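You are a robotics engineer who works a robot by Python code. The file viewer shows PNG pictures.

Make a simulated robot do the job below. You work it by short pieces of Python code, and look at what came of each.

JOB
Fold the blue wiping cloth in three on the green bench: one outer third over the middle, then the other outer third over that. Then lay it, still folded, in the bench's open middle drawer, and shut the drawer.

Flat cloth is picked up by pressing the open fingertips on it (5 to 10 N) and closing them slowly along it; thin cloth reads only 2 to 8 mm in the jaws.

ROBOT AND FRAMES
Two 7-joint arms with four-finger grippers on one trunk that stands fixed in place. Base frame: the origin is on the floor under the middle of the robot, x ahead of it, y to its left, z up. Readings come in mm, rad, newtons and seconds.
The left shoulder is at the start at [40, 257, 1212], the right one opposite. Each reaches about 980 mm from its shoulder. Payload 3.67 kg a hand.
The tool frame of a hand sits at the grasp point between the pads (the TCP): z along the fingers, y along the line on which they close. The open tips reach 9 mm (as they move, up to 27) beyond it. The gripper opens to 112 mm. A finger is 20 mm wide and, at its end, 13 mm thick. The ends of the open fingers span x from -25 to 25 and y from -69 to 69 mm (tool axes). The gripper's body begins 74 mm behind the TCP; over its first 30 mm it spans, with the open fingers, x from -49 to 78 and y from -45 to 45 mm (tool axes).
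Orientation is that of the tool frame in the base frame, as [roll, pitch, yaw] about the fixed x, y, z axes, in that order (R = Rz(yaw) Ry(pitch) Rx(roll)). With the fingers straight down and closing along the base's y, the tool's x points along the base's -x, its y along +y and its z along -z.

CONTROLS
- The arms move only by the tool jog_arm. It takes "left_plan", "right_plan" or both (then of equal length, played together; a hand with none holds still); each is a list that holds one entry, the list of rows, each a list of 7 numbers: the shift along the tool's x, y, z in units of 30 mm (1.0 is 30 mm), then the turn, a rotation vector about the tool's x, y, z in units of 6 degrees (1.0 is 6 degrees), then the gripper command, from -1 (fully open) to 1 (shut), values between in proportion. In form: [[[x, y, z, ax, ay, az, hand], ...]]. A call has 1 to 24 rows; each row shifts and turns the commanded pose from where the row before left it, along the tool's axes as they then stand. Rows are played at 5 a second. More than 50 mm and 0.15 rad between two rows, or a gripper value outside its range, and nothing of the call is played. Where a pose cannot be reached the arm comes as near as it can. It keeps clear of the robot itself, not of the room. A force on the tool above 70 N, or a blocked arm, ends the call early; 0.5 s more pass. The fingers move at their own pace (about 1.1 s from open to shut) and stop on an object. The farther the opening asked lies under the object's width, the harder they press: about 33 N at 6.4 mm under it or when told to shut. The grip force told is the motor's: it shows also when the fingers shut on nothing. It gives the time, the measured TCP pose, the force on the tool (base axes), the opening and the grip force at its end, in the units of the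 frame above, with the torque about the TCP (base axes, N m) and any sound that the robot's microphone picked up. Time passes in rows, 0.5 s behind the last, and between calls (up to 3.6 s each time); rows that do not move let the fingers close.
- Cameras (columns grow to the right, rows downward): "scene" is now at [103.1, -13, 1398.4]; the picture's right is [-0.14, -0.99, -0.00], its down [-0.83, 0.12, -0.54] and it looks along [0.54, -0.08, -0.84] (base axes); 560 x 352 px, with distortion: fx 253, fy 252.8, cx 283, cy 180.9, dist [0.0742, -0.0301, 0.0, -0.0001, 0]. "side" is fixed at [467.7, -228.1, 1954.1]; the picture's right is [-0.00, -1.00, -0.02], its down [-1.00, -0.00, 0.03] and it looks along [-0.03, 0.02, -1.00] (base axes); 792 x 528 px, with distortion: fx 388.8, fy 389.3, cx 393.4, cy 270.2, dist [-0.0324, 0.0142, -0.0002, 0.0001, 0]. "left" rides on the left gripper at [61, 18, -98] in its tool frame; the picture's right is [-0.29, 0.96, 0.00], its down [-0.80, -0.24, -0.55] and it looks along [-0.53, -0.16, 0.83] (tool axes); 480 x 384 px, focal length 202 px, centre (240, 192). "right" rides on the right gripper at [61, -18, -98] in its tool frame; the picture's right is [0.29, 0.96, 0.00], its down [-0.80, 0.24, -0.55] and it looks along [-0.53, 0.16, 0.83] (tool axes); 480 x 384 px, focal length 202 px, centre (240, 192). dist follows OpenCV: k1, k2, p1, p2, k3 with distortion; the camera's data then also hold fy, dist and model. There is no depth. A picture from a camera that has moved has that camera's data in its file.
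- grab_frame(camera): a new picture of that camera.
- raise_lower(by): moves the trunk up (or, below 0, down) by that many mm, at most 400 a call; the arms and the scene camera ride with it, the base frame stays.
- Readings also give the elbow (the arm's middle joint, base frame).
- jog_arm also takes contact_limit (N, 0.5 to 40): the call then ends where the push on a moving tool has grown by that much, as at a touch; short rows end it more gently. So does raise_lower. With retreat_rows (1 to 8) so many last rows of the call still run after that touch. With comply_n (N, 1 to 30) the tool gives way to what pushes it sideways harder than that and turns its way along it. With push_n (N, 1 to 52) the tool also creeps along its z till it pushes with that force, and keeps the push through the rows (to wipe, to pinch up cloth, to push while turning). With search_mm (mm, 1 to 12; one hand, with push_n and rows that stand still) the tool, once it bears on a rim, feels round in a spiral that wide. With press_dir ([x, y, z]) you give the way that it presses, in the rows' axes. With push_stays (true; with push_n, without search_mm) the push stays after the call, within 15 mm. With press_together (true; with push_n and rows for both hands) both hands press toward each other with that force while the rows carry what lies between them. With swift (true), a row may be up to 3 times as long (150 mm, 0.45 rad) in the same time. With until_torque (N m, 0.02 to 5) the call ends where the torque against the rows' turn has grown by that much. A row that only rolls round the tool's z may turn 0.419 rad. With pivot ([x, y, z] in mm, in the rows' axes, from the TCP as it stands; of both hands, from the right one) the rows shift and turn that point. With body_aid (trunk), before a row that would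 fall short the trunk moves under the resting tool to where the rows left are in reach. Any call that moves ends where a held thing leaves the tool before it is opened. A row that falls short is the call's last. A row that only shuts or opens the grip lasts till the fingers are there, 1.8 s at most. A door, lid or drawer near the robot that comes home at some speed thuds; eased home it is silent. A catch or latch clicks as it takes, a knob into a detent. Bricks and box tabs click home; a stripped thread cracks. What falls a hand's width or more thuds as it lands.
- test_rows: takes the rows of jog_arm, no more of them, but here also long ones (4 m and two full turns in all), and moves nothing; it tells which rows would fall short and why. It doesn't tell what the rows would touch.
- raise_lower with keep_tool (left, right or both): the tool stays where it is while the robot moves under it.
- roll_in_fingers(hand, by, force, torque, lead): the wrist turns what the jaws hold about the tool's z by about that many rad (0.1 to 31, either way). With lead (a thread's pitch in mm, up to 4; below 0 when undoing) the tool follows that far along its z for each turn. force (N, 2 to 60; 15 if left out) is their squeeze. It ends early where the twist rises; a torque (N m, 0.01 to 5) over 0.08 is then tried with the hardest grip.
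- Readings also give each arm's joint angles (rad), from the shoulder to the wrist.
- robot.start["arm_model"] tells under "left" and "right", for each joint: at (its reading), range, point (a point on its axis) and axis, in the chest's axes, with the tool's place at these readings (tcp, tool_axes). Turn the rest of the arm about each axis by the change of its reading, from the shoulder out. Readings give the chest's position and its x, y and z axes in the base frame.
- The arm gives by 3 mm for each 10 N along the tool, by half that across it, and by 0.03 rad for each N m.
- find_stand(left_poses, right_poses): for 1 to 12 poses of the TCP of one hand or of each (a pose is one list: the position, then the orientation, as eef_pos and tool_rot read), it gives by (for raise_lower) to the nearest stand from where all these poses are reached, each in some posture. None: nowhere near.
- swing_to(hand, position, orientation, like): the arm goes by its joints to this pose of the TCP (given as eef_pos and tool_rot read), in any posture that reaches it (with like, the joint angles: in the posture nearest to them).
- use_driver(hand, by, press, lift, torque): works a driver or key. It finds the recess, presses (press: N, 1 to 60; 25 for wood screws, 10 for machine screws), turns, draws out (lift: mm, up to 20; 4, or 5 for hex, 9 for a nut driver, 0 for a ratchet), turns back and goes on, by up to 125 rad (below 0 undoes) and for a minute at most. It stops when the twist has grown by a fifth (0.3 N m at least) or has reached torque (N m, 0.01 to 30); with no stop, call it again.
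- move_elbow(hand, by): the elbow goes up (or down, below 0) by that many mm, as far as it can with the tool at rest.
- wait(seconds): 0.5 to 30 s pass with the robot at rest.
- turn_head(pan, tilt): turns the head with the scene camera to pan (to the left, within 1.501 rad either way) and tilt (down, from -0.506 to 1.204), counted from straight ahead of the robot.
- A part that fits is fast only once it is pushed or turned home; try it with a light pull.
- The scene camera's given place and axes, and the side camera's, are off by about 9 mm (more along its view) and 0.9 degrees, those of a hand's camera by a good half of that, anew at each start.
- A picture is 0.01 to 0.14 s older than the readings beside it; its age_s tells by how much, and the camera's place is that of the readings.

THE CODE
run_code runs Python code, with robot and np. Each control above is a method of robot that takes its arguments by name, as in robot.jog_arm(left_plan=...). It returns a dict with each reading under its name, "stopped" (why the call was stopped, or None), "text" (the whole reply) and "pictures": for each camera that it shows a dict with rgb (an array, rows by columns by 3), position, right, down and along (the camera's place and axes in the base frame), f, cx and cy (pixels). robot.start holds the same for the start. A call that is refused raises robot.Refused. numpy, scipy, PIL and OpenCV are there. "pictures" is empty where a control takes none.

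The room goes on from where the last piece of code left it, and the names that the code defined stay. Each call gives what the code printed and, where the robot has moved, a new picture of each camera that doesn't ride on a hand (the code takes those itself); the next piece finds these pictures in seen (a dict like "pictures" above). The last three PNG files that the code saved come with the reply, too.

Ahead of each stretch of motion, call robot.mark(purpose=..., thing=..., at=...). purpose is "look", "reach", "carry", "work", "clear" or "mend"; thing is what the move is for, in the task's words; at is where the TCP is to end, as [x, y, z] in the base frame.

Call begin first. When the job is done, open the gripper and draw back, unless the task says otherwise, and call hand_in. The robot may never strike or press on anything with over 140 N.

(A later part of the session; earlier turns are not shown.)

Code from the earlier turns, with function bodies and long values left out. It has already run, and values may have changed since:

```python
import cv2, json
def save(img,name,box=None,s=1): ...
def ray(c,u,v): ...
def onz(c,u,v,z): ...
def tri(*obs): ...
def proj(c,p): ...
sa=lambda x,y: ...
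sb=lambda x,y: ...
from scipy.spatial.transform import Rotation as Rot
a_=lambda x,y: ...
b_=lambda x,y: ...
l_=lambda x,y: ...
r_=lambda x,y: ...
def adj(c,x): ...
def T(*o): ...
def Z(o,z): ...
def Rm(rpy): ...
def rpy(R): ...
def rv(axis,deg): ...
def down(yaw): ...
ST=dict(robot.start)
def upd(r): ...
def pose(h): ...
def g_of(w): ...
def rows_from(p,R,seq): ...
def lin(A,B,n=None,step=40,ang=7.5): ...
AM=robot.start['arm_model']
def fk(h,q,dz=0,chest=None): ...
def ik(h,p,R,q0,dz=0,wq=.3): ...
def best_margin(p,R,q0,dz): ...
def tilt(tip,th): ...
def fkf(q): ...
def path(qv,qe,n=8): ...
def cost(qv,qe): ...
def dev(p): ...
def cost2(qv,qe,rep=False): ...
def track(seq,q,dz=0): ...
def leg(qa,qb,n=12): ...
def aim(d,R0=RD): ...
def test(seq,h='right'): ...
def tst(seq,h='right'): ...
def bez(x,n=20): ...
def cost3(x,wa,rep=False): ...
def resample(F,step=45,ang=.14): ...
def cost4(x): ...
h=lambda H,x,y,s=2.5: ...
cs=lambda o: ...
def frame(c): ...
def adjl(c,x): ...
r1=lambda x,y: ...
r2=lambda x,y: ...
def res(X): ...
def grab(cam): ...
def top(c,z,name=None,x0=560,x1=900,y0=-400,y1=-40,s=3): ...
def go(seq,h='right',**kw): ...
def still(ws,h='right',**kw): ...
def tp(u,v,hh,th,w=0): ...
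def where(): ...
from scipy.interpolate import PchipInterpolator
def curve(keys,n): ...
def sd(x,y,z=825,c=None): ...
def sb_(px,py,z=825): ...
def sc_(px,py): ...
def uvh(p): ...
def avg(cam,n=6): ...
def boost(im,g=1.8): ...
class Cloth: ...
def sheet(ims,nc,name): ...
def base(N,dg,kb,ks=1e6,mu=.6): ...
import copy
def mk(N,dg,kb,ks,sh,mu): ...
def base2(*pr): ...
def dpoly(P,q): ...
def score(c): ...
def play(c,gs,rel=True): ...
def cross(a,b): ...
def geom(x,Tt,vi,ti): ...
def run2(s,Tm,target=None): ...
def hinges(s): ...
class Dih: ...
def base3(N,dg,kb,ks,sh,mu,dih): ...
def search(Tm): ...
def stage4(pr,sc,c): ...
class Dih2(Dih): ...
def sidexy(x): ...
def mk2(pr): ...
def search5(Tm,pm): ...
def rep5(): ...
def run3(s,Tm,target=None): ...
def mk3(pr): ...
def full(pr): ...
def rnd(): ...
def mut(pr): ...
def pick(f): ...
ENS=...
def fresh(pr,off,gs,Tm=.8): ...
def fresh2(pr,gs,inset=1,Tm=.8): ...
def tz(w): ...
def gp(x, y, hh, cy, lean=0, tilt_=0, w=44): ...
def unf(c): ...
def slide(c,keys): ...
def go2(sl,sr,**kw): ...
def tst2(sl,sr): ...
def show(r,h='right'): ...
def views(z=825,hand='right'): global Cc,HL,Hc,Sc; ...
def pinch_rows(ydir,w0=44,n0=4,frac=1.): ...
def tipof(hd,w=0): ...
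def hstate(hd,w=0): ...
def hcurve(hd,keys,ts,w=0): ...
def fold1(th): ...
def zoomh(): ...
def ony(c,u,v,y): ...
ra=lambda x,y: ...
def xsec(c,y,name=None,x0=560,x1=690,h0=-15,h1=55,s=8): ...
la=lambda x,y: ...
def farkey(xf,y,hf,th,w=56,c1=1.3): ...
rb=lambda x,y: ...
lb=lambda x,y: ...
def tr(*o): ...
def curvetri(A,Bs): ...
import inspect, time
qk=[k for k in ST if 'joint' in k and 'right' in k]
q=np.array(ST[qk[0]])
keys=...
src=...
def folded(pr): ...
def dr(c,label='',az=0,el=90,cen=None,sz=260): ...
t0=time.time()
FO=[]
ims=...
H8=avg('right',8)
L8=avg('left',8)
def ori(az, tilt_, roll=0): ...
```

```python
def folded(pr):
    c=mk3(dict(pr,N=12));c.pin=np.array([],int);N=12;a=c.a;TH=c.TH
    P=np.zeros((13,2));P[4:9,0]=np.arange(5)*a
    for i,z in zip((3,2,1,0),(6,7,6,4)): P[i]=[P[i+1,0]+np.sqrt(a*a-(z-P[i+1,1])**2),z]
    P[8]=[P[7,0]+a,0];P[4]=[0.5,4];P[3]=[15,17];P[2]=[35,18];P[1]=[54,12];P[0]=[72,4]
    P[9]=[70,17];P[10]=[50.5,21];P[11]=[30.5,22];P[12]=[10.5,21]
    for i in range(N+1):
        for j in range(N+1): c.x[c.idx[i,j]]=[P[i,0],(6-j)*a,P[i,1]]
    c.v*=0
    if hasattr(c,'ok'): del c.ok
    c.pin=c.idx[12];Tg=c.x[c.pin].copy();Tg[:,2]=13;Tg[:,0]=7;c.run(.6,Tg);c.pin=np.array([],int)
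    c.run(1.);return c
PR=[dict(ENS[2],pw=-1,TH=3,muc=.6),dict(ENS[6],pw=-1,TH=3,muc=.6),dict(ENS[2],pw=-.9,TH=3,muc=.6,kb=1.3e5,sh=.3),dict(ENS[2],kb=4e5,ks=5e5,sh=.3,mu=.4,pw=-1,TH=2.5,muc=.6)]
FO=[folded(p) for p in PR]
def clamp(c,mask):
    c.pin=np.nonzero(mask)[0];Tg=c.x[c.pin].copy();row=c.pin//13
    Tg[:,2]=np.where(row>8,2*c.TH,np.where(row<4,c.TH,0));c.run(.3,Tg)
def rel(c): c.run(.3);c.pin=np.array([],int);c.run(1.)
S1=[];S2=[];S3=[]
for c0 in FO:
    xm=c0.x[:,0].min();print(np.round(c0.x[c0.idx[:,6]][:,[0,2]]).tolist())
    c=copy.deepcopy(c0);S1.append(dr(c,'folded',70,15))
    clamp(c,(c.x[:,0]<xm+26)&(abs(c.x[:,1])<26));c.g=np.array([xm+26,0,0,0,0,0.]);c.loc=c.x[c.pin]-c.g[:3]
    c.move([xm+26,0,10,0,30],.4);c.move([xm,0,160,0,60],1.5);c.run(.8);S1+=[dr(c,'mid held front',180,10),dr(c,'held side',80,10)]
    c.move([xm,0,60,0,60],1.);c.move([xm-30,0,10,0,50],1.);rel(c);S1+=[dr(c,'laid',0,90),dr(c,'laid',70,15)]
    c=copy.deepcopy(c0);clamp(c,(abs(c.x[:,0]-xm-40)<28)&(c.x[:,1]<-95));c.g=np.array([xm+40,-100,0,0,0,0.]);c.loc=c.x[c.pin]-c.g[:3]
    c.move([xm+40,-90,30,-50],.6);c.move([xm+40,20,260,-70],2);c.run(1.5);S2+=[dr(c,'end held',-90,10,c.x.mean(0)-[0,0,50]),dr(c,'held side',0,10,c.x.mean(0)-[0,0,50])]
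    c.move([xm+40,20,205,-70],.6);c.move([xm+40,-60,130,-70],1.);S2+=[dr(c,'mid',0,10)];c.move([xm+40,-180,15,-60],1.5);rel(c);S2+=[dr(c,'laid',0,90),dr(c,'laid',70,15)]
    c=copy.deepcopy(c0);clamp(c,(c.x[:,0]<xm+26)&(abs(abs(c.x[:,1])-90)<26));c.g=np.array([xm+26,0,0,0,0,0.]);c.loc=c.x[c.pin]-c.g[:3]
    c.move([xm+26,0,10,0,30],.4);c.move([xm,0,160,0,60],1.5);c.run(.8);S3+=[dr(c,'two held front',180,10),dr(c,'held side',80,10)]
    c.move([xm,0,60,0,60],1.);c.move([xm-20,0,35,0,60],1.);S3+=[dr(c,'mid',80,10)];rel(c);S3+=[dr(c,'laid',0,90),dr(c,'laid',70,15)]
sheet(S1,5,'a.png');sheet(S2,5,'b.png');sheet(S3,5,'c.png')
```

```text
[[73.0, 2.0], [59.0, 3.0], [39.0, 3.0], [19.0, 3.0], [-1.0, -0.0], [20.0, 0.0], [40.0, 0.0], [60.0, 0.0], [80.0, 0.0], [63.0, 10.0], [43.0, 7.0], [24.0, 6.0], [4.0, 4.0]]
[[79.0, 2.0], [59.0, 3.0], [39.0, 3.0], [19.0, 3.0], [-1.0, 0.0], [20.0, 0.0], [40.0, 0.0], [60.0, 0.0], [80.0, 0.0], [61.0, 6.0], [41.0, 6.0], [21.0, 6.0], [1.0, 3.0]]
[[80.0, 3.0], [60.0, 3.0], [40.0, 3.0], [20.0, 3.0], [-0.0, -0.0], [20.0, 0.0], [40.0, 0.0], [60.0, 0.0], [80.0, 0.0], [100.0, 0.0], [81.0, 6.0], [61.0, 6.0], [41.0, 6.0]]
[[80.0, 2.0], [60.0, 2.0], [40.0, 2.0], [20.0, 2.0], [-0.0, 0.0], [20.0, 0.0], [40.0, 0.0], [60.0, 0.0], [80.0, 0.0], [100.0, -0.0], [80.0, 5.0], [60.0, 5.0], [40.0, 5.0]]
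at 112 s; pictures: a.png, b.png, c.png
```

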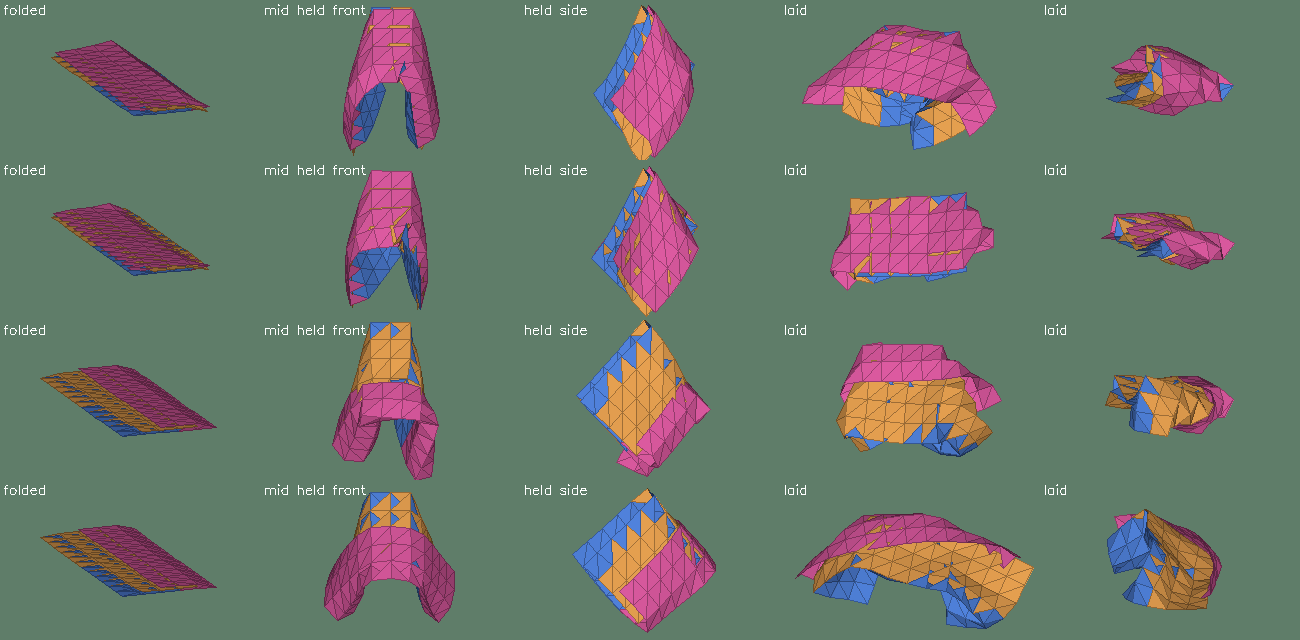

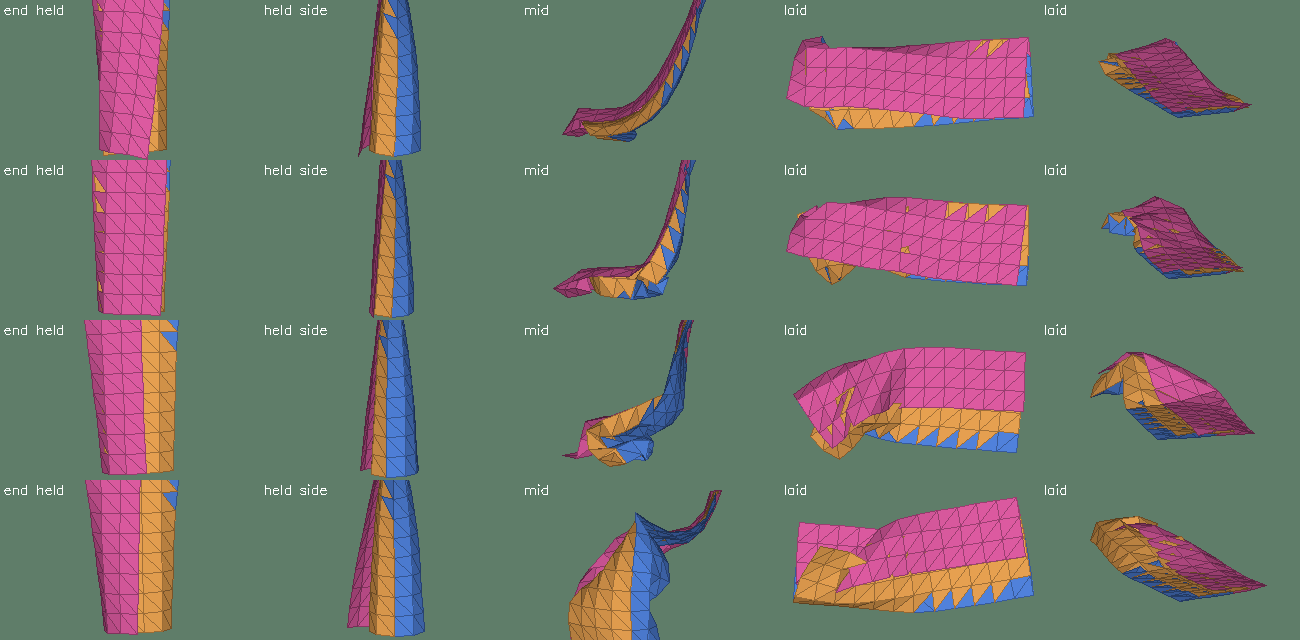

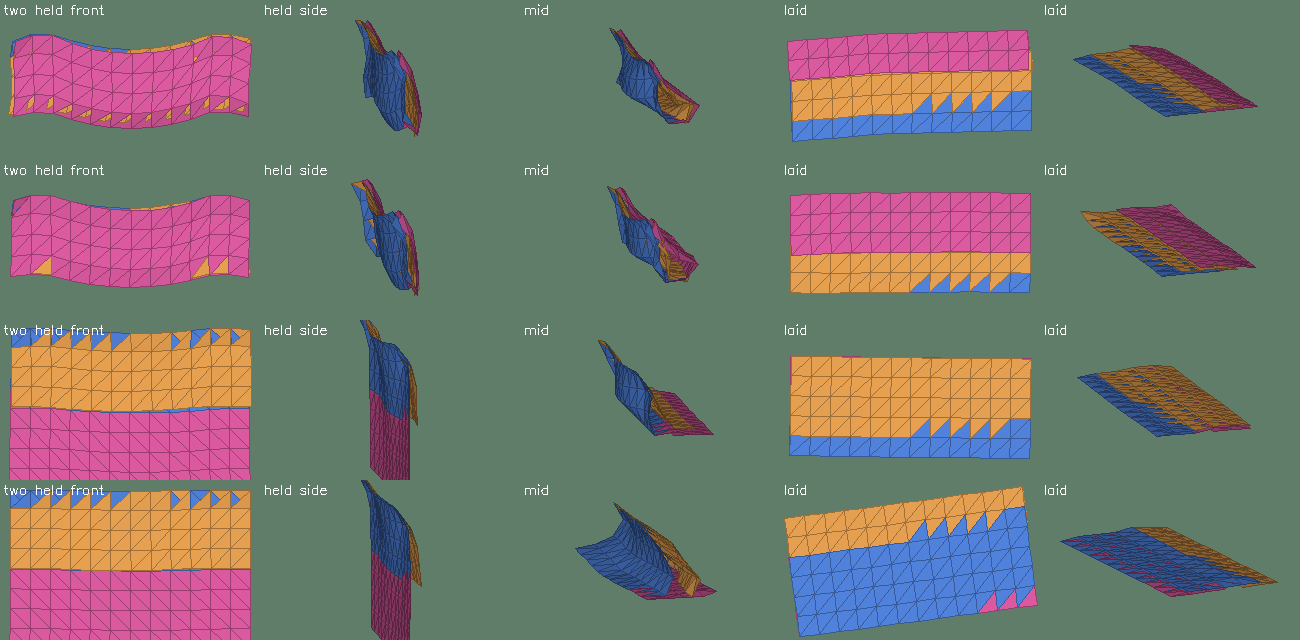

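```python
import os;print(os.cpu_count())
def folded(pr):
    c=mk3(pr);c.pin=np.array([],int);N=pr['N'];a=c.a
    K=np.array([(74,3.2),(55,5),(30,10),(10,12),(2,9),(0,5),(3,1),(10,0),(40,0),(70,0),(79,2),(83,8),(79,14),(68,17),(45,17),(20,17),(-10,17)],float)
    s=np.r_[0,np.cumsum(np.linalg.norm(np.diff(K,axis=0),axis=1))];F=PchipInterpolator(s,K)(np.linspace(0,s[-1],3000));P=[F[0]];k=0
    for i in range(N):
        while k<2999 and np.linalg.norm(F[k]-P[-1])<a: k+=1
        P.append(F[k])
    P=np.array(P)
    for i in range(N+1):
        for j in range(N+1): c.x[c.idx[i,j]]=[P[i,0],(N/2-j)*a,P[i,1]]
    c.v*=0;c.N=N
    if hasattr(c,'ok'): del c.ok
    for k in range(15): c.run(.02);c.v*=0
    c.run(.7);return c
def dr(c,label='',az=0,el=90,cen=None,sz=280):
    x=c.x-(c.x.mean(0) if cen is None else cen);e=np.array([-np.cos(np.radians(el))*np.cos(np.radians(az)),-np.cos(np.radians(el))*np.sin(np.radians(az)),np.sin(np.radians(el))])
    r=np.array([np.sin(np.radians(az)),-np.cos(np.radians(az)),0]);u=np.cross(e,r);P=np.stack([x@r,-x@u],1)+[sz/2,80];N=c.N
    im=np.full((160,sz,3),(95,125,105),'u1');zb=np.full((160,sz),-1e9);d=x@e
    for t in c.T:
        nn=-np.cross(x[t[1]]-x[t[0]],x[t[2]]-x[t[0]]);nn/=np.linalg.norm(nn);k=int((t//(N+1)).mean()/N*3);col=np.array([(230,160,80),(80,130,220),(220,90,160)][min(k,2)])*(.35+.65*abs(nn@e))
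        p=P[t];lo=np.maximum(p.min(0).astype(int),0);hi=np.minimum(p.max(0).astype(int)+2,[sz,160])
        if (hi<=lo).any(): continue
        M=np.c_[p,np.ones(3)]
        if abs(np.linalg.det(M))<1e-3: continue
        X,Y=np.meshgrid(np.arange(lo[0],hi[0]),np.arange(lo[1],hi[1]));b=np.stack([X,Y,1+0*X],-1)@np.linalg.inv(M);z=b@d[t];m=(b.min(-1)>=0)&(z>zb[Y,X]);zb[Y[m],X[m]]=z[m];im[Y[m],X[m]]=col
    cv2.putText(im,label,(3,14),0,.45,(255,255,255),1);return im
ims=[];CAND=[];t0=time.time()
for N,kb,pw,sh in [(12,3e4,0,.3),(12,6e4,-.5,.3),(12,1.5e5,-1,.3),(15,6e4,0,.3),(15,1.2e5,0,.3),(15,2e5,-.6,.3),(14,2e5,-1,.2),(11,1e5,-1,.2),(11,4e4,-.3,.2),(16,2.5e5,0,.2)]:
    pr=dict(N=N,dg='B',kb=kb,ks=5e5,sh=sh,mu=.55,pw=pw,dw=.6,TH=3,muc=.6);c=folded(pr);CAND.append(c)
    print(N,kb,pw,np.round(c.x[c.idx[:,N//2]][:,[0,2]]).astype(int).tolist(),round(time.time()-t0));ims.append(dr(c,f'{N} {kb} {pw}',80,10))
sheet(ims,5,'a.png')
C8=avg('scene',10);save(C8['rgb'],'b.png',(215,50,345,120),10);save(L8['rgb'],'c.png',(0,0,300,240),4)
```

```text
2
<string>:18: RuntimeWarning: divide by zero encountered in divide
<string>:18: RuntimeWarning: invalid value encountered in multiply
code42:12: RuntimeWarning: invalid value encountered in divide
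  u4=-u1*((a*E).sum(1)/e2)[:,None]-u2*((b*E).sum(1)/e2)[:,None]
code83:32: RuntimeWarning: invalid value encountered in cast
  print(N,kb,pw,np.round(c.x[c.idx[:,N//2]][:,[0,2]]).astype(int).tolist(),round(time.time()-t0));ims.append(dr(c,f'{N} {kb} {pw}',80,10))
12 30000.0 0 [[-9223372036854775808, -9223372036854775808], [-9223372036854775808, -9223372036854775808], [-9223372036854775808, -9223372036854775808], [-9223372036854775808, -9223372036854775808], [-9223372036854775808, -9223372036854775808], [-9223372036854775808, -9223372036854775808], [-9223372036854775808, -9223372036854775808], [-9223372036854775808, -9223372036854775808], [-9223372036854775808, -9223372036854775808], [-9223372036854775808, -9223372036854775808], [-9223372036854775808, -9223372036854775808], [-9223372036854775808, -9223372036854775808], [-9223372036854775808, -9223372036854775808]] 0
code83:23: RuntimeWarning: invalid value encountered in cast
  p=P[t];lo=np.maximum(p.min(0).astype(int),0);hi=np.minimum(p.max(0).astype(int)+2,[sz,160])
12 60000.0 -0.5 [[-9223372036854775808, -9223372036854775808], [-9223372036854775808, -9223372036854775808], [-9223372036854775808, -9223372036854775808], [-9223372036854775808, -9223372036854775808], [-9223372036854775808, -9223372036854775808], [-9223372036854775808, -9223372036854775808], [-9223372036854775808, -9223372036854775808], [-9223372036854775808, -9223372036854775808], [-9223372036854775808, -9223372036854775808], [-9223372036854775808, -9223372036854775808], [-9223372036854775808, -9223372036854775808], [-9223372036854775808, -9223372036854775808], [-9223372036854775808, -9223372036854775808]] 1
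12 150000.0 -1 [[-9223372036854775808, -9223372036854775808], [-9223372036854775808, -9223372036854775808], [-9223372036854775808, -9223372036854775808], [-9223372036854775808, -9223372036854775808], [-9223372036854775808, -9223372036854775808], [-9223372036854775808, -9223372036854775808], [-9223372036854775808, -9223372036854775808], [-9223372036854775808, -9223372036854775808], [-9223372036854775808, -9223372036854775808], [-9223372036854775808, -9223372036854775808], [-9223372036854775808, -9223372036854775808], [-9223372036854775808, -9223372036854775808], [-9223372036854775808, -9223372036854775808]] 1
15 60000.0 0 [[69, 3], [53, 3], [37, 3], [21, 3], [5, 0], [21, 0], [37, 0], [53, 0], [69, 0], [85, 0], [70, 6], [54, 6], [38, 6], [22, 6], [7, 3], [-9, 0]] 4
15 120000.0 0 [[69, 3], [53, 3], [37, 3], [21, 3], [5, 0], [21, 0], [37, 0], [53, 0], [69, 0], [85, 0], [71, 7], [55, 6], [39, 6], [23, 6], [7, 3], [-8, 0]] 6
15 200000.0 -0.6 [[69, 3], [53, 3], [37, 3], [21, 3], [5, 0], [21, 0], [37, 0], [53, 0], [69, 0], [85, 0], [71, 6], [55, 6], [39, 6], [23, 6], [7, 3], [-9, 0]] 8
14 200000.0 -1 [[71, 3], [53, 3], [36, 3], [19, 3], [2, 0], [19, 0], [36, 0], [53, 0], [71, 0], [54, 6], [37, 6], [20, 6], [3, 3], [-14, 0], [-31, 0]] 10
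11 100000.0 -1 [[72, 3], [50, 3], [28, 3], [6, 0], [28, 0], [50, 0], [72, 0], [51, 6], [29, 6], [7, 3], [-14, 0], [-36, 0]] 10
11 40000.0 -0.3 [[71, 3], [50, 3], [28, 3], [6, 0], [28, 0], [50, 0], [72, 0], [51, 6], [29, 6], [7, 3], [-15, 0], [-36, 0]] 11
16 250000.0 0 [[74, 3], [59, 3], [44, 3], [29, 3], [14, 7], [0, 2], [15, 0], [30, 0], [45, 0], [60, 0], [75, 0], [89, 5], [77, 14], [63, 10], [49, 6], [34, 6], [20, 9]] 12
at 112 s; pictures: a.png, b.png, c.png
```

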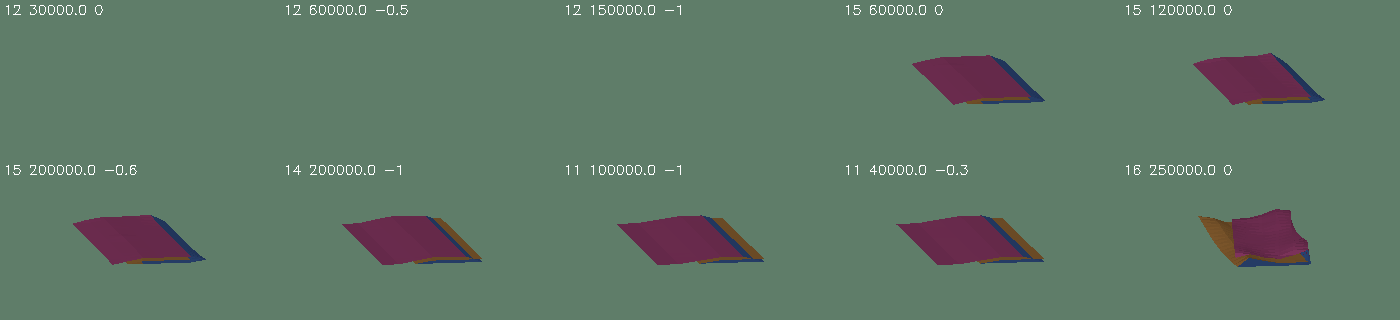

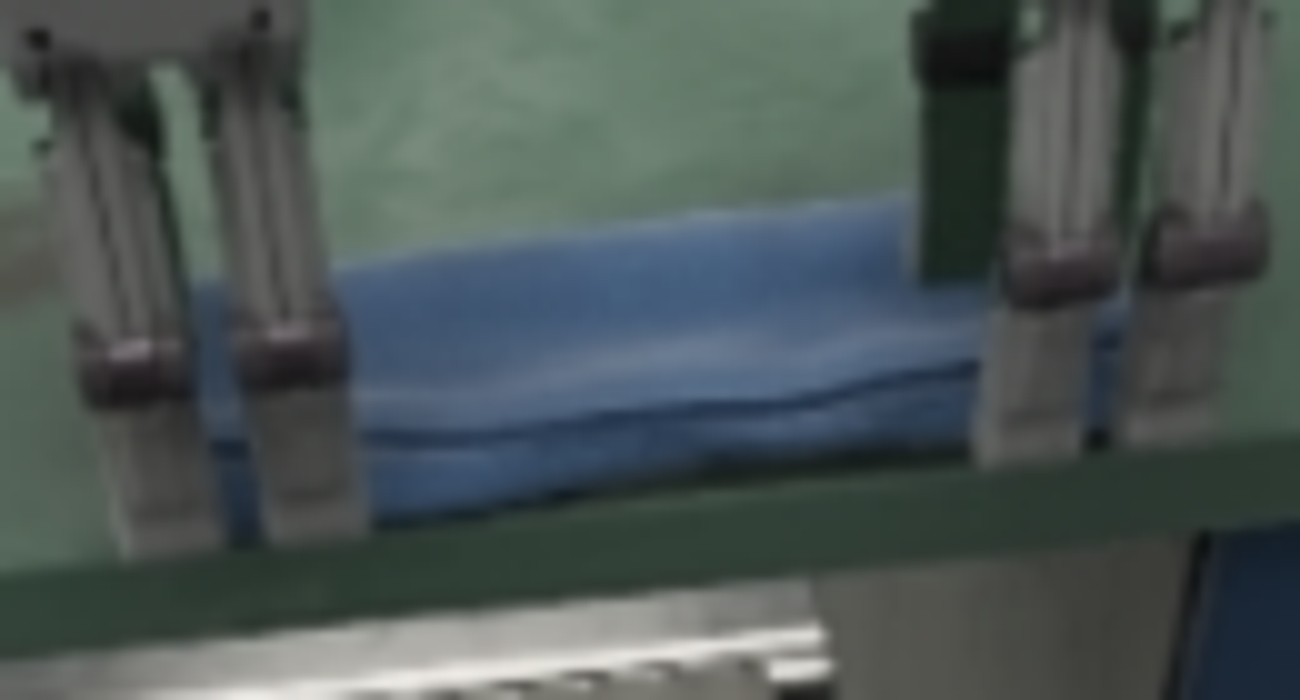

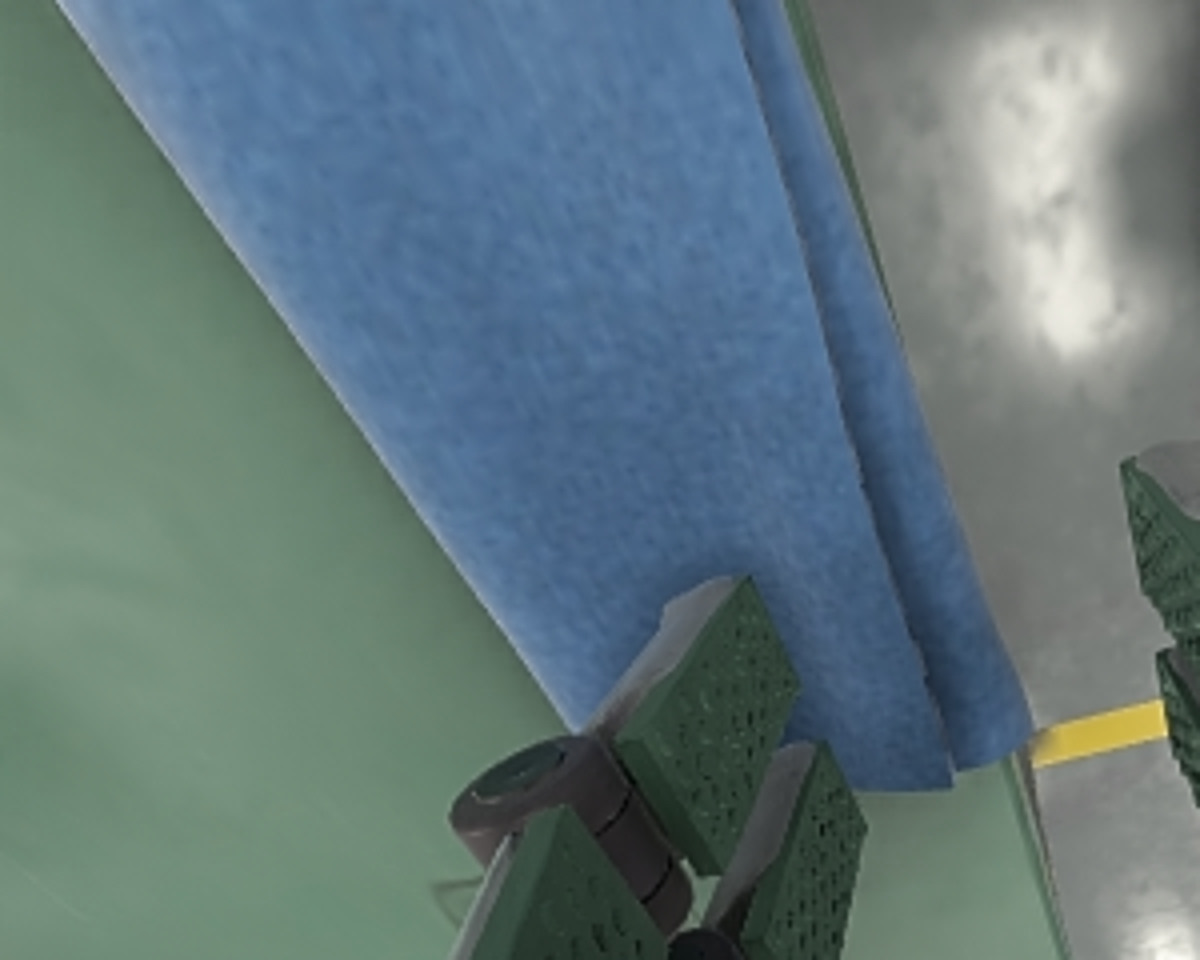

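```python
def folded(pr,seg):
    N=sum(seg);c=mk3(dict(pr,N=N));c.pin=np.array([],int);a=c.a;ni,nb,nt=seg
    P=[((ni-i)*a-.3,3.2) for i in range(ni)]+[(i*a,0) for i in range(nb+1)]+[((nb-i)*a+1.2,7) for i in range(1,nt+1)];P=np.array(P)
    for i in range(N+1):
        for j in range(N+1): c.x[c.idx[i,j]]=[P[i,0],(N/2-j)*a,P[i,1]]
    c.v*=0;c.N=N
    if hasattr(c,'ok'): del c.ok
    for k in range(10): c.run(.02);c.v*=0
    c.run(.4);c.xf=c.x.copy();c.G={};return c
def dev(c):
    A=c.xf[:,:2]-c.xf[:,:2].mean(0);B=c.x[:,:2]-c.x[:,:2].mean(0);th=np.arctan2((A[:,0]*B[:,1]-A[:,1]*B[:,0]).sum(),(A*B).sum());R=rv([0,0,1],np.degrees(th))[:2,:2]
    return np.sqrt((((A@R.T-B)**2).sum(1)+(c.x[:,2]-c.xf[:,2])**2).mean())
def RG(k): return rv([0,0,1],k[5])@rv([1,0,0],k[3])@rv([0,1,0],k[4])
def grip(c,n,mask,g):
    I=np.nonzero(mask)[0];Tg=c.x[I].copy();Tg[:,2]=np.minimum(Tg[:,2],6.);c.G=dict(c.G);c.G[n]=(I,Tg-g[:3],np.r_[g,0,0,0.])
def mv(c,T,**tg):
    G=c.G;c.pin=np.concatenate([G[n][0] for n in G]);m=6
    tg={n:(np.r_[tg[n],np.zeros(6-len(tg[n]))] if n in tg else G[n][2]) for n in G}
    for t in np.arange(1,m+1)/m:
        ks={n:G[n][2]+(tg[n]-G[n][2])*t for n in G};c.run(T/m,np.concatenate([G[n][1]@RG(ks[n]).T+ks[n][:3] for n in G]))
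    c.G={n:(G[n][0],G[n][1],tg[n]) for n in G}
def letgo(c,n,T=.7):
    c.G={k:v for k,v in c.G.items() if k!=n};c.pin=np.concatenate([v[0] for v in c.G.values()]+[np.array([],int)]);c.run(T)
base=dict(dg='B',ks=3e5,mu=.55,dw=.6,TH=3,muc=.6)
MOD=[(dict(base,kb=1.2e5,pw=-1,sh=.05),(3,4,3)),(dict(base,kb=3e4,pw=0,sh=.4),(3,4,3)),(dict(base,kb=1e5,pw=-1,sh=.6),(3,4,4)),(dict(base,kb=6e4,pw=-.5,sh=.15),(4,4,4)),(dict(base,kb=2.5e5,pw=-1,sh=.3),(4,5,4))]
FO=[folded(*m) for m in MOD];t0=time.time()
SA,SB,SC=[],[],[]
for c0 in FO:
    xe=c0.x[c0.idx[-1],0].mean()+14;print(np.round(c0.x[c0.idx[:,5]][:,[0,2]]).astype(int).tolist())
    # A: one hand, corner clamp, rolled about x
    c=copy.deepcopy(c0);grip(c,'r',(c.x[:,0]<xe)&(c.x[:,1]<-70),np.array([xe,-95,0.]))
    mv(c,.6,r=[xe,-85,35,-40]);mv(c,1.6,r=[xe,20,260,-80]);c.run(1);SA+=[dr(c,'A held',-90,10,c.x.mean(0)-[0,0,50]),dr(c,'side',0,10,c.x.mean(0)-[0,0,50])]
    h=260-c.x[:,2].min()
    mv(c,.5,r=[xe,20,h-3,-80]);mv(c,.8,r=[xe,-40,h-25,-70]);mv(c,.8,r=[xe,-120,h-95,-60]);SA+=[dr(c,'mid',0,10)];mv(c,1.,r=[xe,-190,15,-30]);letgo(c,'r');SA+=[dr(c,f'laid {dev(c):.0f} tail {c.x[:,1].max():.0f}',0,90),dr(c,'laid',60,25)]
    # B: two hands, front approach
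    c=copy.deepcopy(c0);grip(c,'r',(c.x[:,0]<xe)&(c.x[:,1]<-70),np.array([xe,-95,0.]));grip(c,'l',(c.x[:,0]<xe)&(c.x[:,1]>70),np.array([xe,95,0.]))
    mv(c,.4,r=[xe,-95,10,0,30],l=[xe,95,10,0,30]);mv(c,1.2,r=[xe,-94,130,0,45],l=[xe,94,130,0,55]);c.run(.5);SB+=[dr(c,'B held',180,10),dr(c,'side',80,10)]
    mv(c,.8,r=[xe,-94,55,0,45],l=[xe,94,55,0,55]);mv(c,1,r=[xe-45,-93,10,0,45],l=[xe-35,93,40,0,55]);SB+=[dr(c,'mid',-70,10)];letgo(c,'l');letgo(c,'r');SB+=[dr(c,f'laid {dev(c):.0f}',0,90),dr(c,'laid',60,25)]
    # C: two hands, side approach
    c=copy.deepcopy(c0);grip(c,'r',(c.x[:,0]<xe)&(c.x[:,1]<-85),np.array([xe,-90,0.]));grip(c,'l',(c.x[:,0]<xe)&(c.x[:,1]>85),np.array([xe,90,0.]))
    mv(c,.4,r=[xe,-88,10,-35],l=[xe,88,10,35]);mv(c,1.2,r=[xe,-80,150,-45],l=[xe,80,150,45]);c.run(.5);SC+=[dr(c,'C held',180,10),dr(c,'side',80,10)]
    mv(c,.8,r=[xe,-78,60,-50],l=[xe,78,110,45]);mv(c,1,r=[xe-40,-78,10,-55],l=[xe-40,78,85,45]);SC+=[dr(c,'mid',-150,10)];letgo(c,'l');letgo(c,'r');SC+=[dr(c,f'laid {dev(c):.0f}',0,90),dr(c,'laid',60,25)]
    print(time.time()-t0)
sheet(SA,5,'a.png');sheet(SB,5,'b.png');sheet(SC,5,'c.png')
```

```text
[[72, 3], [48, 3], [24, 3], [0, 0], [24, 0], [48, 0], [72, 0], [96, 0], [73, 6], [49, 6], [25, 6]]
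7.490230083465576
[[72, 3], [48, 3], [24, 3], [0, 0], [24, 0], [48, 0], [72, 0], [96, 0], [73, 6], [49, 6], [25, 6]]
14.858699321746826
[[65, 3], [43, 3], [22, 3], [0, 0], [22, 0], [44, 0], [65, 0], [87, 0], [66, 6], [44, 6], [23, 6], [1, 3]]
23.322214603424072
[[80, 3], [60, 3], [40, 3], [20, 3], [0, 0], [20, 0], [40, 0], [60, 0], [80, 0], [61, 6], [41, 6], [21, 6], [1, 3]]
33.2894651889801
[[74, 3], [55, 3], [37, 3], [18, 3], [0, 0], [18, 0], [37, 0], [55, 0], [74, 0], [92, 0], [75, 6], [56, 6], [38, 6], [19, 6]]
45.04691481590271
at 112 s; pictures: a.png, b.png, c.png
```

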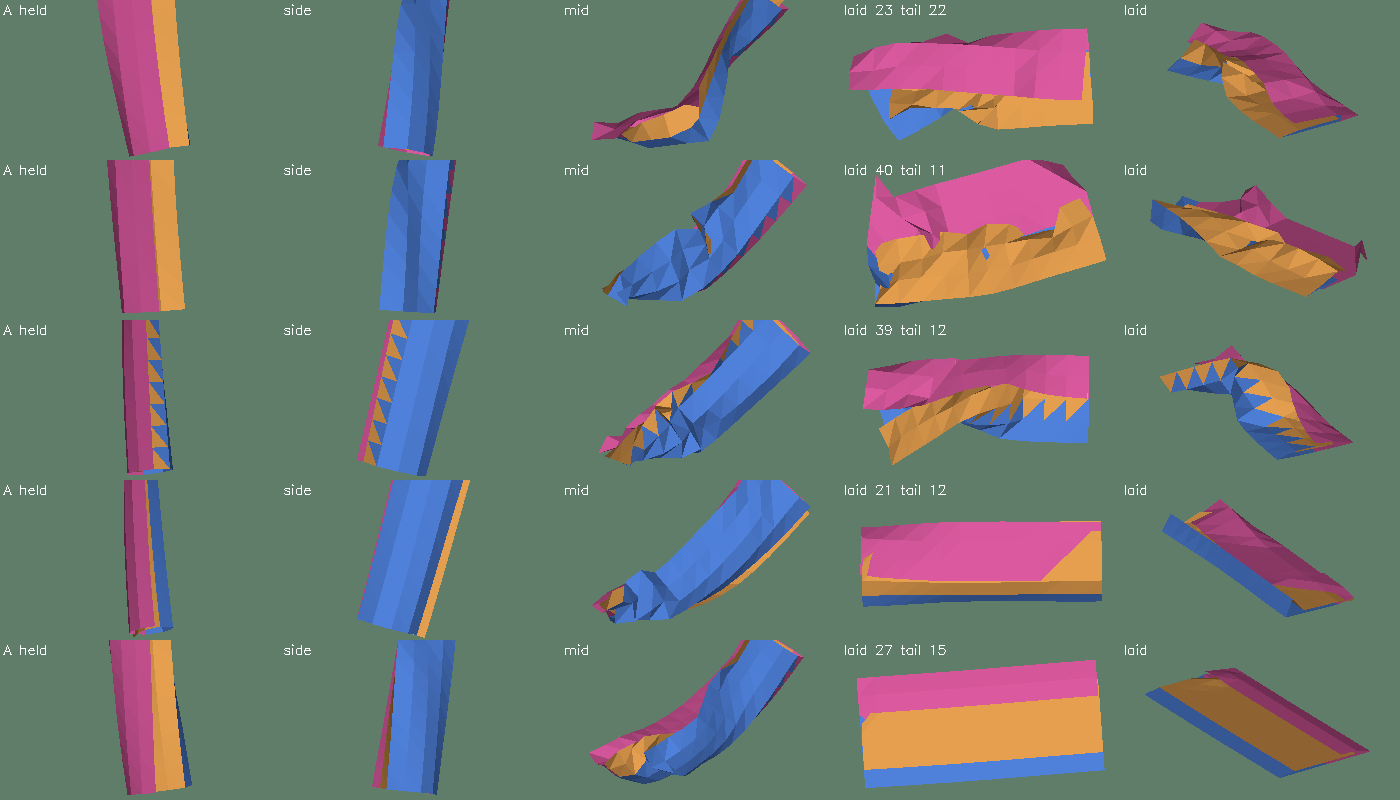

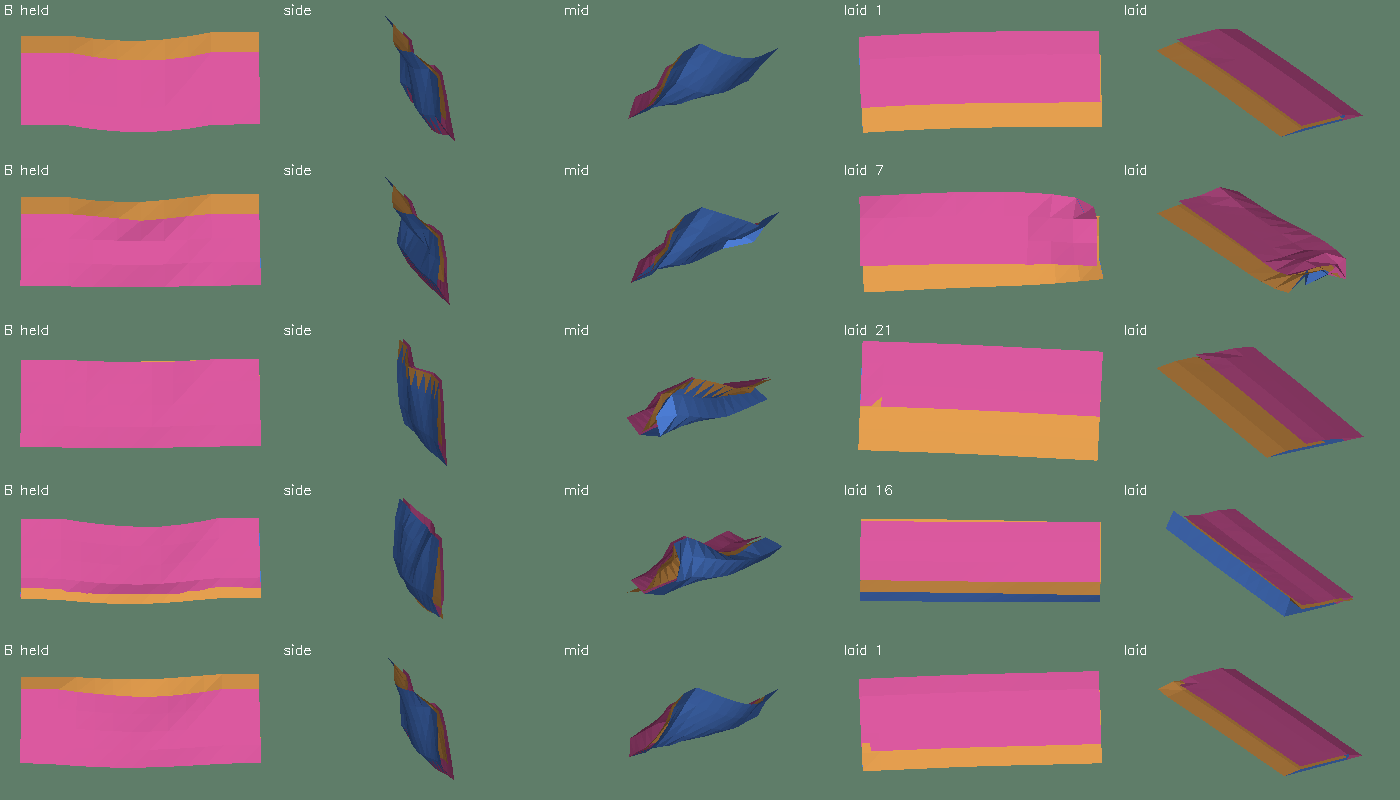

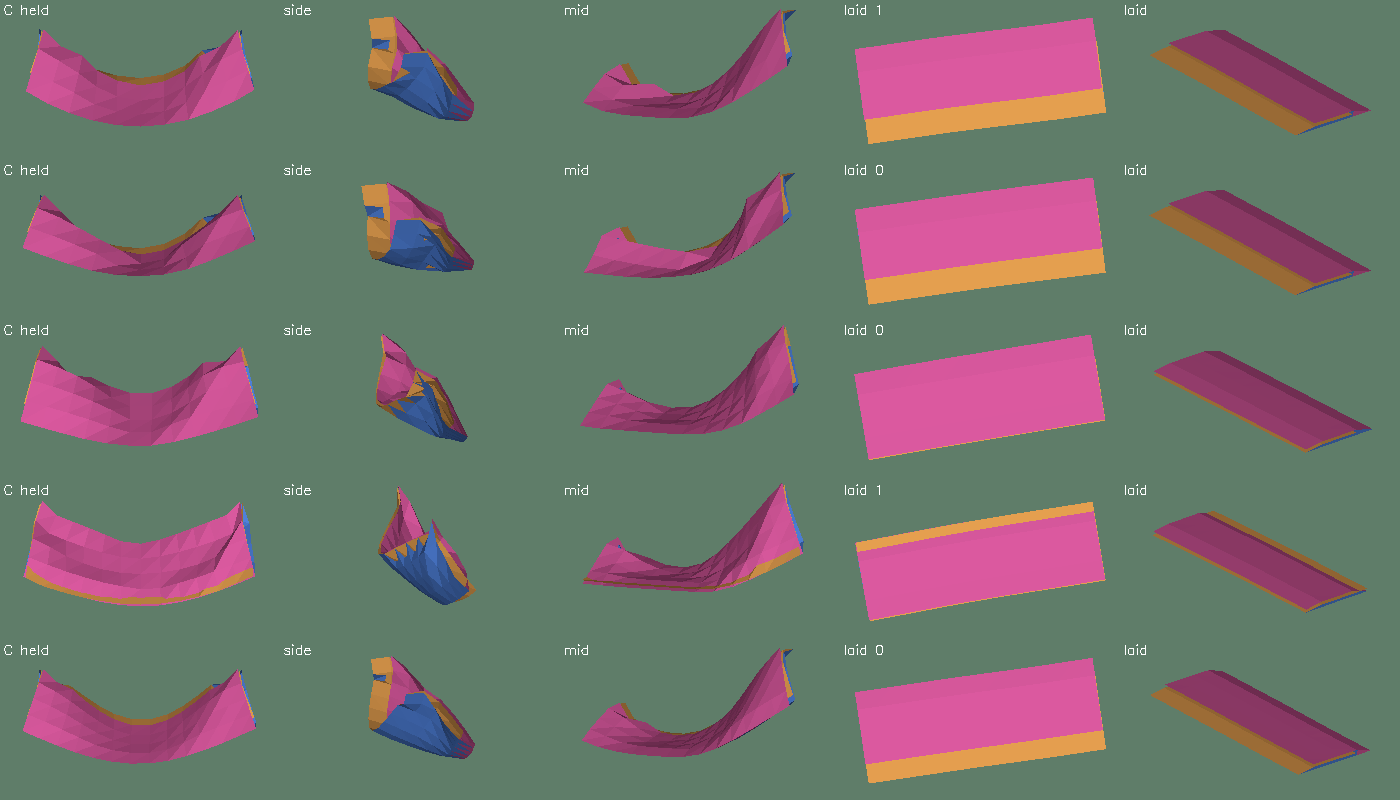

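```python
ims=[]
for k in (0,1,3,4):
  for mu,ov in ((.25,26),(.25,33),(.4,33),(.4,39),(.55,39)):
    c=copy.deepcopy(FO[k]);c.mu=mu;W_=np.ptp(c.x[:,0]);o=ov-(96-W_)/2;c.edge=c.x[:,0].min()+o;x0=c.x[:,0].max();c.run(1.2)
    ims.append(dr(c,f'mu{mu} ov{o:.0f} slip{c.x[:,0].max()-x0:.0f} drop{c.x[:,2].min():.0f}',85,5))
sheet(ims,5,'a.png')
# edges from the hand cameras
for nm,c,pts in (('R',H8,[('bench',90+1160/7,60+20/7,821),('bench',90+1025/7,60+455/7,821),('nearfold end',90+1028/7,60+487/7,828),('nearfold',90+880/7,60+890/7,828),('flap',90+895/7,60+497/7,833),('flap',90+805/7,60+890/7,833),('far end',90+105/7,60+160/7,828),('far',90+148/7,60+700/7,828)]),
                 ('L',L8,[('bench',805/4,5/4,821),('bench',1070/4,950/4,821),('nearfold end',1032/4,742/4,828),('nearfold',785/4,5/4,828),('flap',952/4,786/4,833),('flap',728/4,5/4,833),('far',575/4,725/4,828),('far',55/4,5/4,828)])):
    for n,u,v,z in pts: print(nm,n,onz(c,u-.5,v-.5,z).round(1))
print(H8['position'],L8['position'])
```

```text
R bench [ 570.8 -235.8  821. ]
R bench [ 570.5 -194.7  821. ]
R nearfold end [ 570.  -193.5  828. ]
R nearfold [ 572.1 -141.2  828. ]
R flap [ 582.9 -189.9  833. ]
R flap [ 581.  -141.8  833. ]
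R far end [ 657.4 -196.   828. ]
R far [ 654.8 -141.8  828. ]
L bench [568.  -69.6 821. ]
L bench [566.9 112.1 821. ]
L nearfold end [563.   44.7 828. ]
L nearfold [570.  -68.9 828. ]
L flap [580.3  47.2 833. ]
L flap [576.1 -69.6 833. ]
L far [647.1  16.6 828. ]
L far [655.4 -91.  828. ]
[ 587.135 -234.351  974.076] [558.936 -41.433 964.406]
at 112 s; pictures: a.png
```

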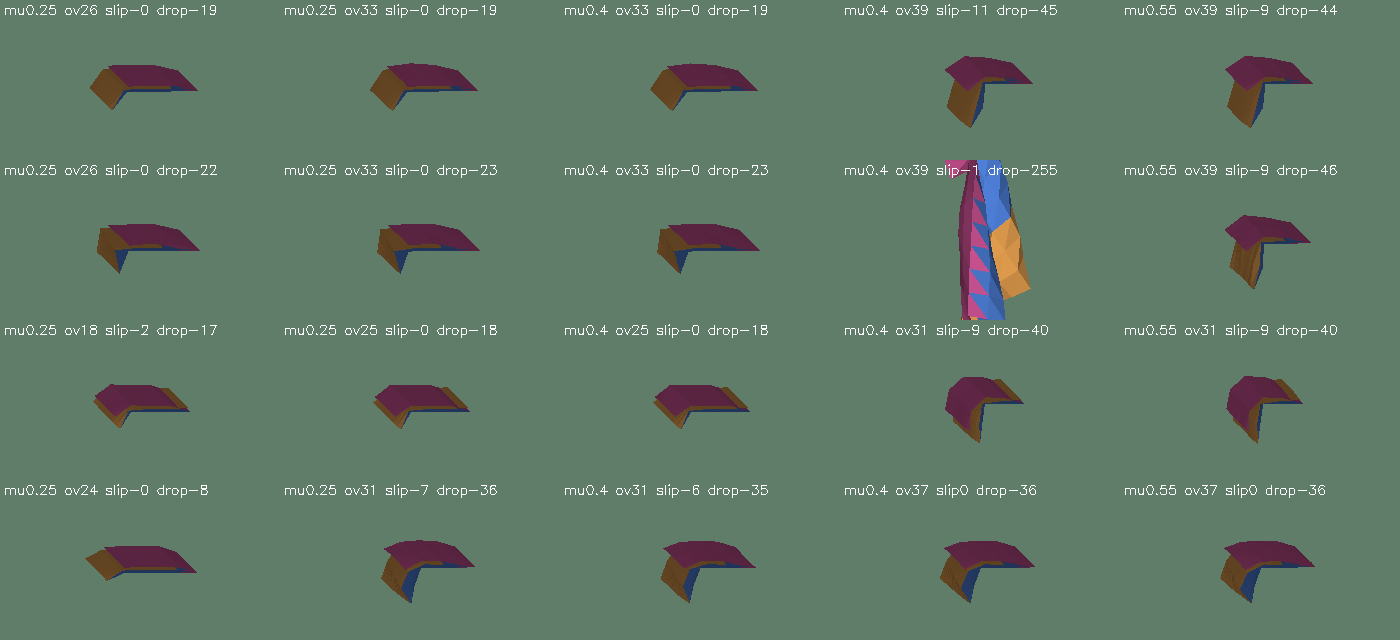

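```python
def ep(x,y,z,lean,w,cy=0,tl=0):
    R=rv([0,0,1],cy)@rv([0,1,0],tl)@rv([1,0,0],-lean)@down(0);return (np.array([x,y,z],float)-tz(w)*R[:,2],R,w)
KL=[ep(590,15,870,3,60,45),ep(609,17,855,7,64,1.5),ep(609,-6,830,16,0,1.5),ep(600,-15,900,35,0),ep(530,-120,900,35,0),ep(470,-240,860,38,0),ep(462,-300,760,40,0),ep(465,-325,660,40,0),ep(475,-345,590,40,0),ep(475,-345,570,33,0),ep(475,-340,550,25,0)]
KR=[ep(590,-170,870,-3,60,45),ep(613,-171,855,-7,64,1.5),ep(613,-148,830,-16,0,1.5),ep(604,-139,900,-35,0),ep(530,-244,900,-35,0),ep(470,-364,860,-30,0),ep(462,-424,750,-25,0),ep(465,-449,630,-20,0),ep(475,-465,540,-20,0),ep(475,-470,535,-20,0),ep(475,-470,535,-20,0)]
print(tst2(KL,KR))
for hd,K in (('left',KL),('right',KR)):
    qq=np.array(ST[hd+'_joint angles']);P=(*pose(hd),54)
    for k in K:
        for s in lin(P,k): qq,e=ik(hd,s[0],s[1],qq)
        P=k;pts=fk(hd,qq)[2];print(hd,np.round(qq,2),round(e,1),'elbow',np.round(pts[3]),'wrist',np.round(pts[5]))
```

```text
every row is in reach
left [ 2.    0.35 -1.93  1.49 -1.17  1.37 -1.32] 0.0 elbow [ 354.  351. 1162.] wrist [ 581.   24. 1114.]
left [ 1.88  0.39 -1.84  1.43 -1.2   1.37 -2.14] 0.0 elbow [ 363.  362. 1127.] wrist [ 608.   47. 1097.]
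left [ 1.81  0.44 -1.81  1.47 -1.18  1.23 -2.16] 0.0 elbow [ 363.  378. 1103.] wrist [ 607.   62. 1068.]
left [ 1.76  0.61 -1.65  1.56 -1.04  1.11 -2.28] 0.0 elbow [ 341.  433. 1086.] wrist [ 600.  127. 1103.]
left [ 1.81  0.46 -1.68  1.69 -1.11  0.98 -2.01] 0.0 elbow [ 360.  385. 1106.] wrist [ 530.   22. 1103.]
left [ 1.8   0.21 -1.74  1.67 -1.24  0.78 -1.77] 0.0 elbow [ 382.  300. 1104.] wrist [ 470.  -88. 1055.]
left [ 1.66  0.04 -1.85  1.53 -1.35  0.61 -1.74] 0.0 elbow [ 391.  240. 1054.] wrist [ 462. -141.  950.]
left [ 1.49 -0.08 -1.94  1.35 -1.4   0.52 -1.81] 0.0 elbow [385. 200. 993.] wrist [ 465. -166.  850.]
left [ 1.32 -0.18 -1.94  1.12 -1.38  0.5  -1.98] 0.0 elbow [367. 167. 937.] wrist [ 475. -186.  780.]
left [ 1.33 -0.26 -1.98  1.01 -1.37  0.61 -1.96] 0.0 elbow [358. 138. 939.] wrist [ 475. -210.  778.]
left [ 1.32 -0.36 -2.02  0.88 -1.36  0.73 -1.95] 0.0 elbow [344. 106. 937.] wrist [ 475. -235.  774.]
right [ 2.07  0.66 -2.04  1.6   2.01 -1.42  0.02] 0.0 elbow [ 305. -448. 1161.] wrist [ 599. -179. 1114.]
right [ 2.08  0.66 -2.11  1.56  2.07 -1.3   0.7 ] 0.0 elbow [ 305. -448. 1161.] wrist [ 614. -201. 1097.]
right [ 2.    0.71 -2.07  1.57  2.13 -1.19  0.66] 0.0 elbow [ 305. -461. 1138.] wrist [ 615. -216. 1068.]
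right [ 1.98  0.88 -1.94  1.6   2.34 -1.15  0.55] 0.0 elbow [ 272. -505. 1119.] wrist [ 604. -281. 1103.]
right [ 2.06  1.22 -1.97  1.82  2.27 -1.27  0.49] 0.0 elbow [ 177. -575. 1091.] wrist [ 530. -386. 1103.]
right [ 2.09  1.52 -2.    1.9   2.11 -1.45  0.36] 0.0 elbow [  88. -604. 1044.] wrist [ 470. -488. 1074.]
right [ 1.98  1.57 -2.11  1.84  1.97 -1.33  0.2 ] 0.0 elbow [  72. -606. 1028.] wrist [ 462. -529.  974.]
right [ 1.82  1.46 -2.24  1.74  1.91 -1.08  0.1 ] 0.0 elbow [ 106. -601. 1028.] wrist [ 465. -534.  863.]
right [ 1.62  1.3  -2.28  1.53  2.06 -0.88 -0.06] 0.0 elbow [ 159. -586. 1017.] wrist [ 475. -550.  773.]
right [ 1.6   1.29 -2.28  1.51  2.08 -0.88 -0.09] 0.0 elbow [ 161. -586. 1015.] wrist [ 475. -555.  768.]
right [ 1.6   1.29 -2.28  1.51  2.08 -0.88 -0.09] 0.0 elbow [ 161. -586. 1015.] wrist [ 475. -555.  768.]
at 112 s; pictures: scene, side
```

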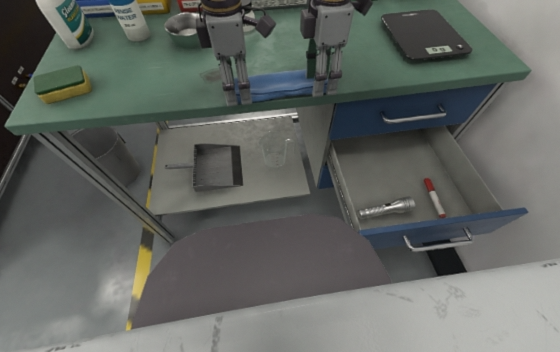

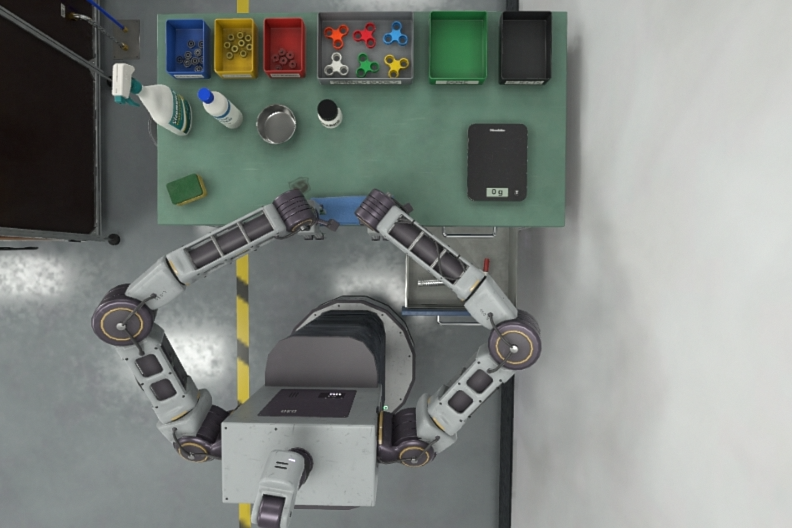

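```python
def est(hd,w):
    p,R=pose(hd);t=p+tz(w)*R[:,2];e=Rot.from_matrix(R@down(0).T).as_euler('xyz',degrees=True);return np.r_[t,-e[0],w,e[2],e[1]]
def ecurve(k0,keys,ts):
    K=np.array([k0]+[np.r_[k,np.zeros(7-len(k))] for k in keys],float)
    return [ep(*k) for k in PchipInterpolator([0]+list(ts),K)(np.arange(1,ts[-1]+1))]
print(est('left',54),est('right',54))
sl=ecurve(est('left',54),[(582,14,866,2,57,61),(596,16,866,5,61,31),(609,17,857,7,64,1.5)],[4,8,12])
sr=ecurve(est('right',54),[(584,-170,866,-2,57,61),(599,-170,866,-5,61,31),(613,-171,857,-7,64,1.0)],[4,8,12])
print(tst2(sl,sr))
robot.mark(purpose='reach',thing='both ends of the folded blue cloth',at=[613,-174,852])
go2(sl,sr)
views();print(est('left',64),est('right',64))
```

```text
[569.9    13.925 850.537  -1.925  54.     91.593  -0.115] [ 568.382 -169.197  851.441   -2.211   54.      91.306   -0.057]
every row is in reach
left stopped: None t 115.0 eef_pos=[608.0, 20.9, 878.5] tool_rot=[-3.017, 0.0, -3.117] ft_force=[-0.1, 0.1, 0.1] opening=63.6 gripper_force=0.0 joint angles=[1.899, 0.407, -1.841, 1.463, -1.196, 1.365, -2.124]
right stopped: None t 115.0 eef_pos=[614.1, -173.4, 881.0] tool_rot=[3.026, -0.001, -3.125] ft_force=[-0.2, 0.3, 0.4] opening=63.3 gripper_force=0.0 joint angles=[2.098, 0.665, -2.114, 1.581, 2.066, -1.302, 0.73]
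[608.068  18.123 856.319   7.139  64.      1.409   0.   ] [ 614.035 -170.823  858.795   -6.623   64.       0.951    0.057]
at 115 s; pictures: scene, side, a.png, b.png, c.png
```

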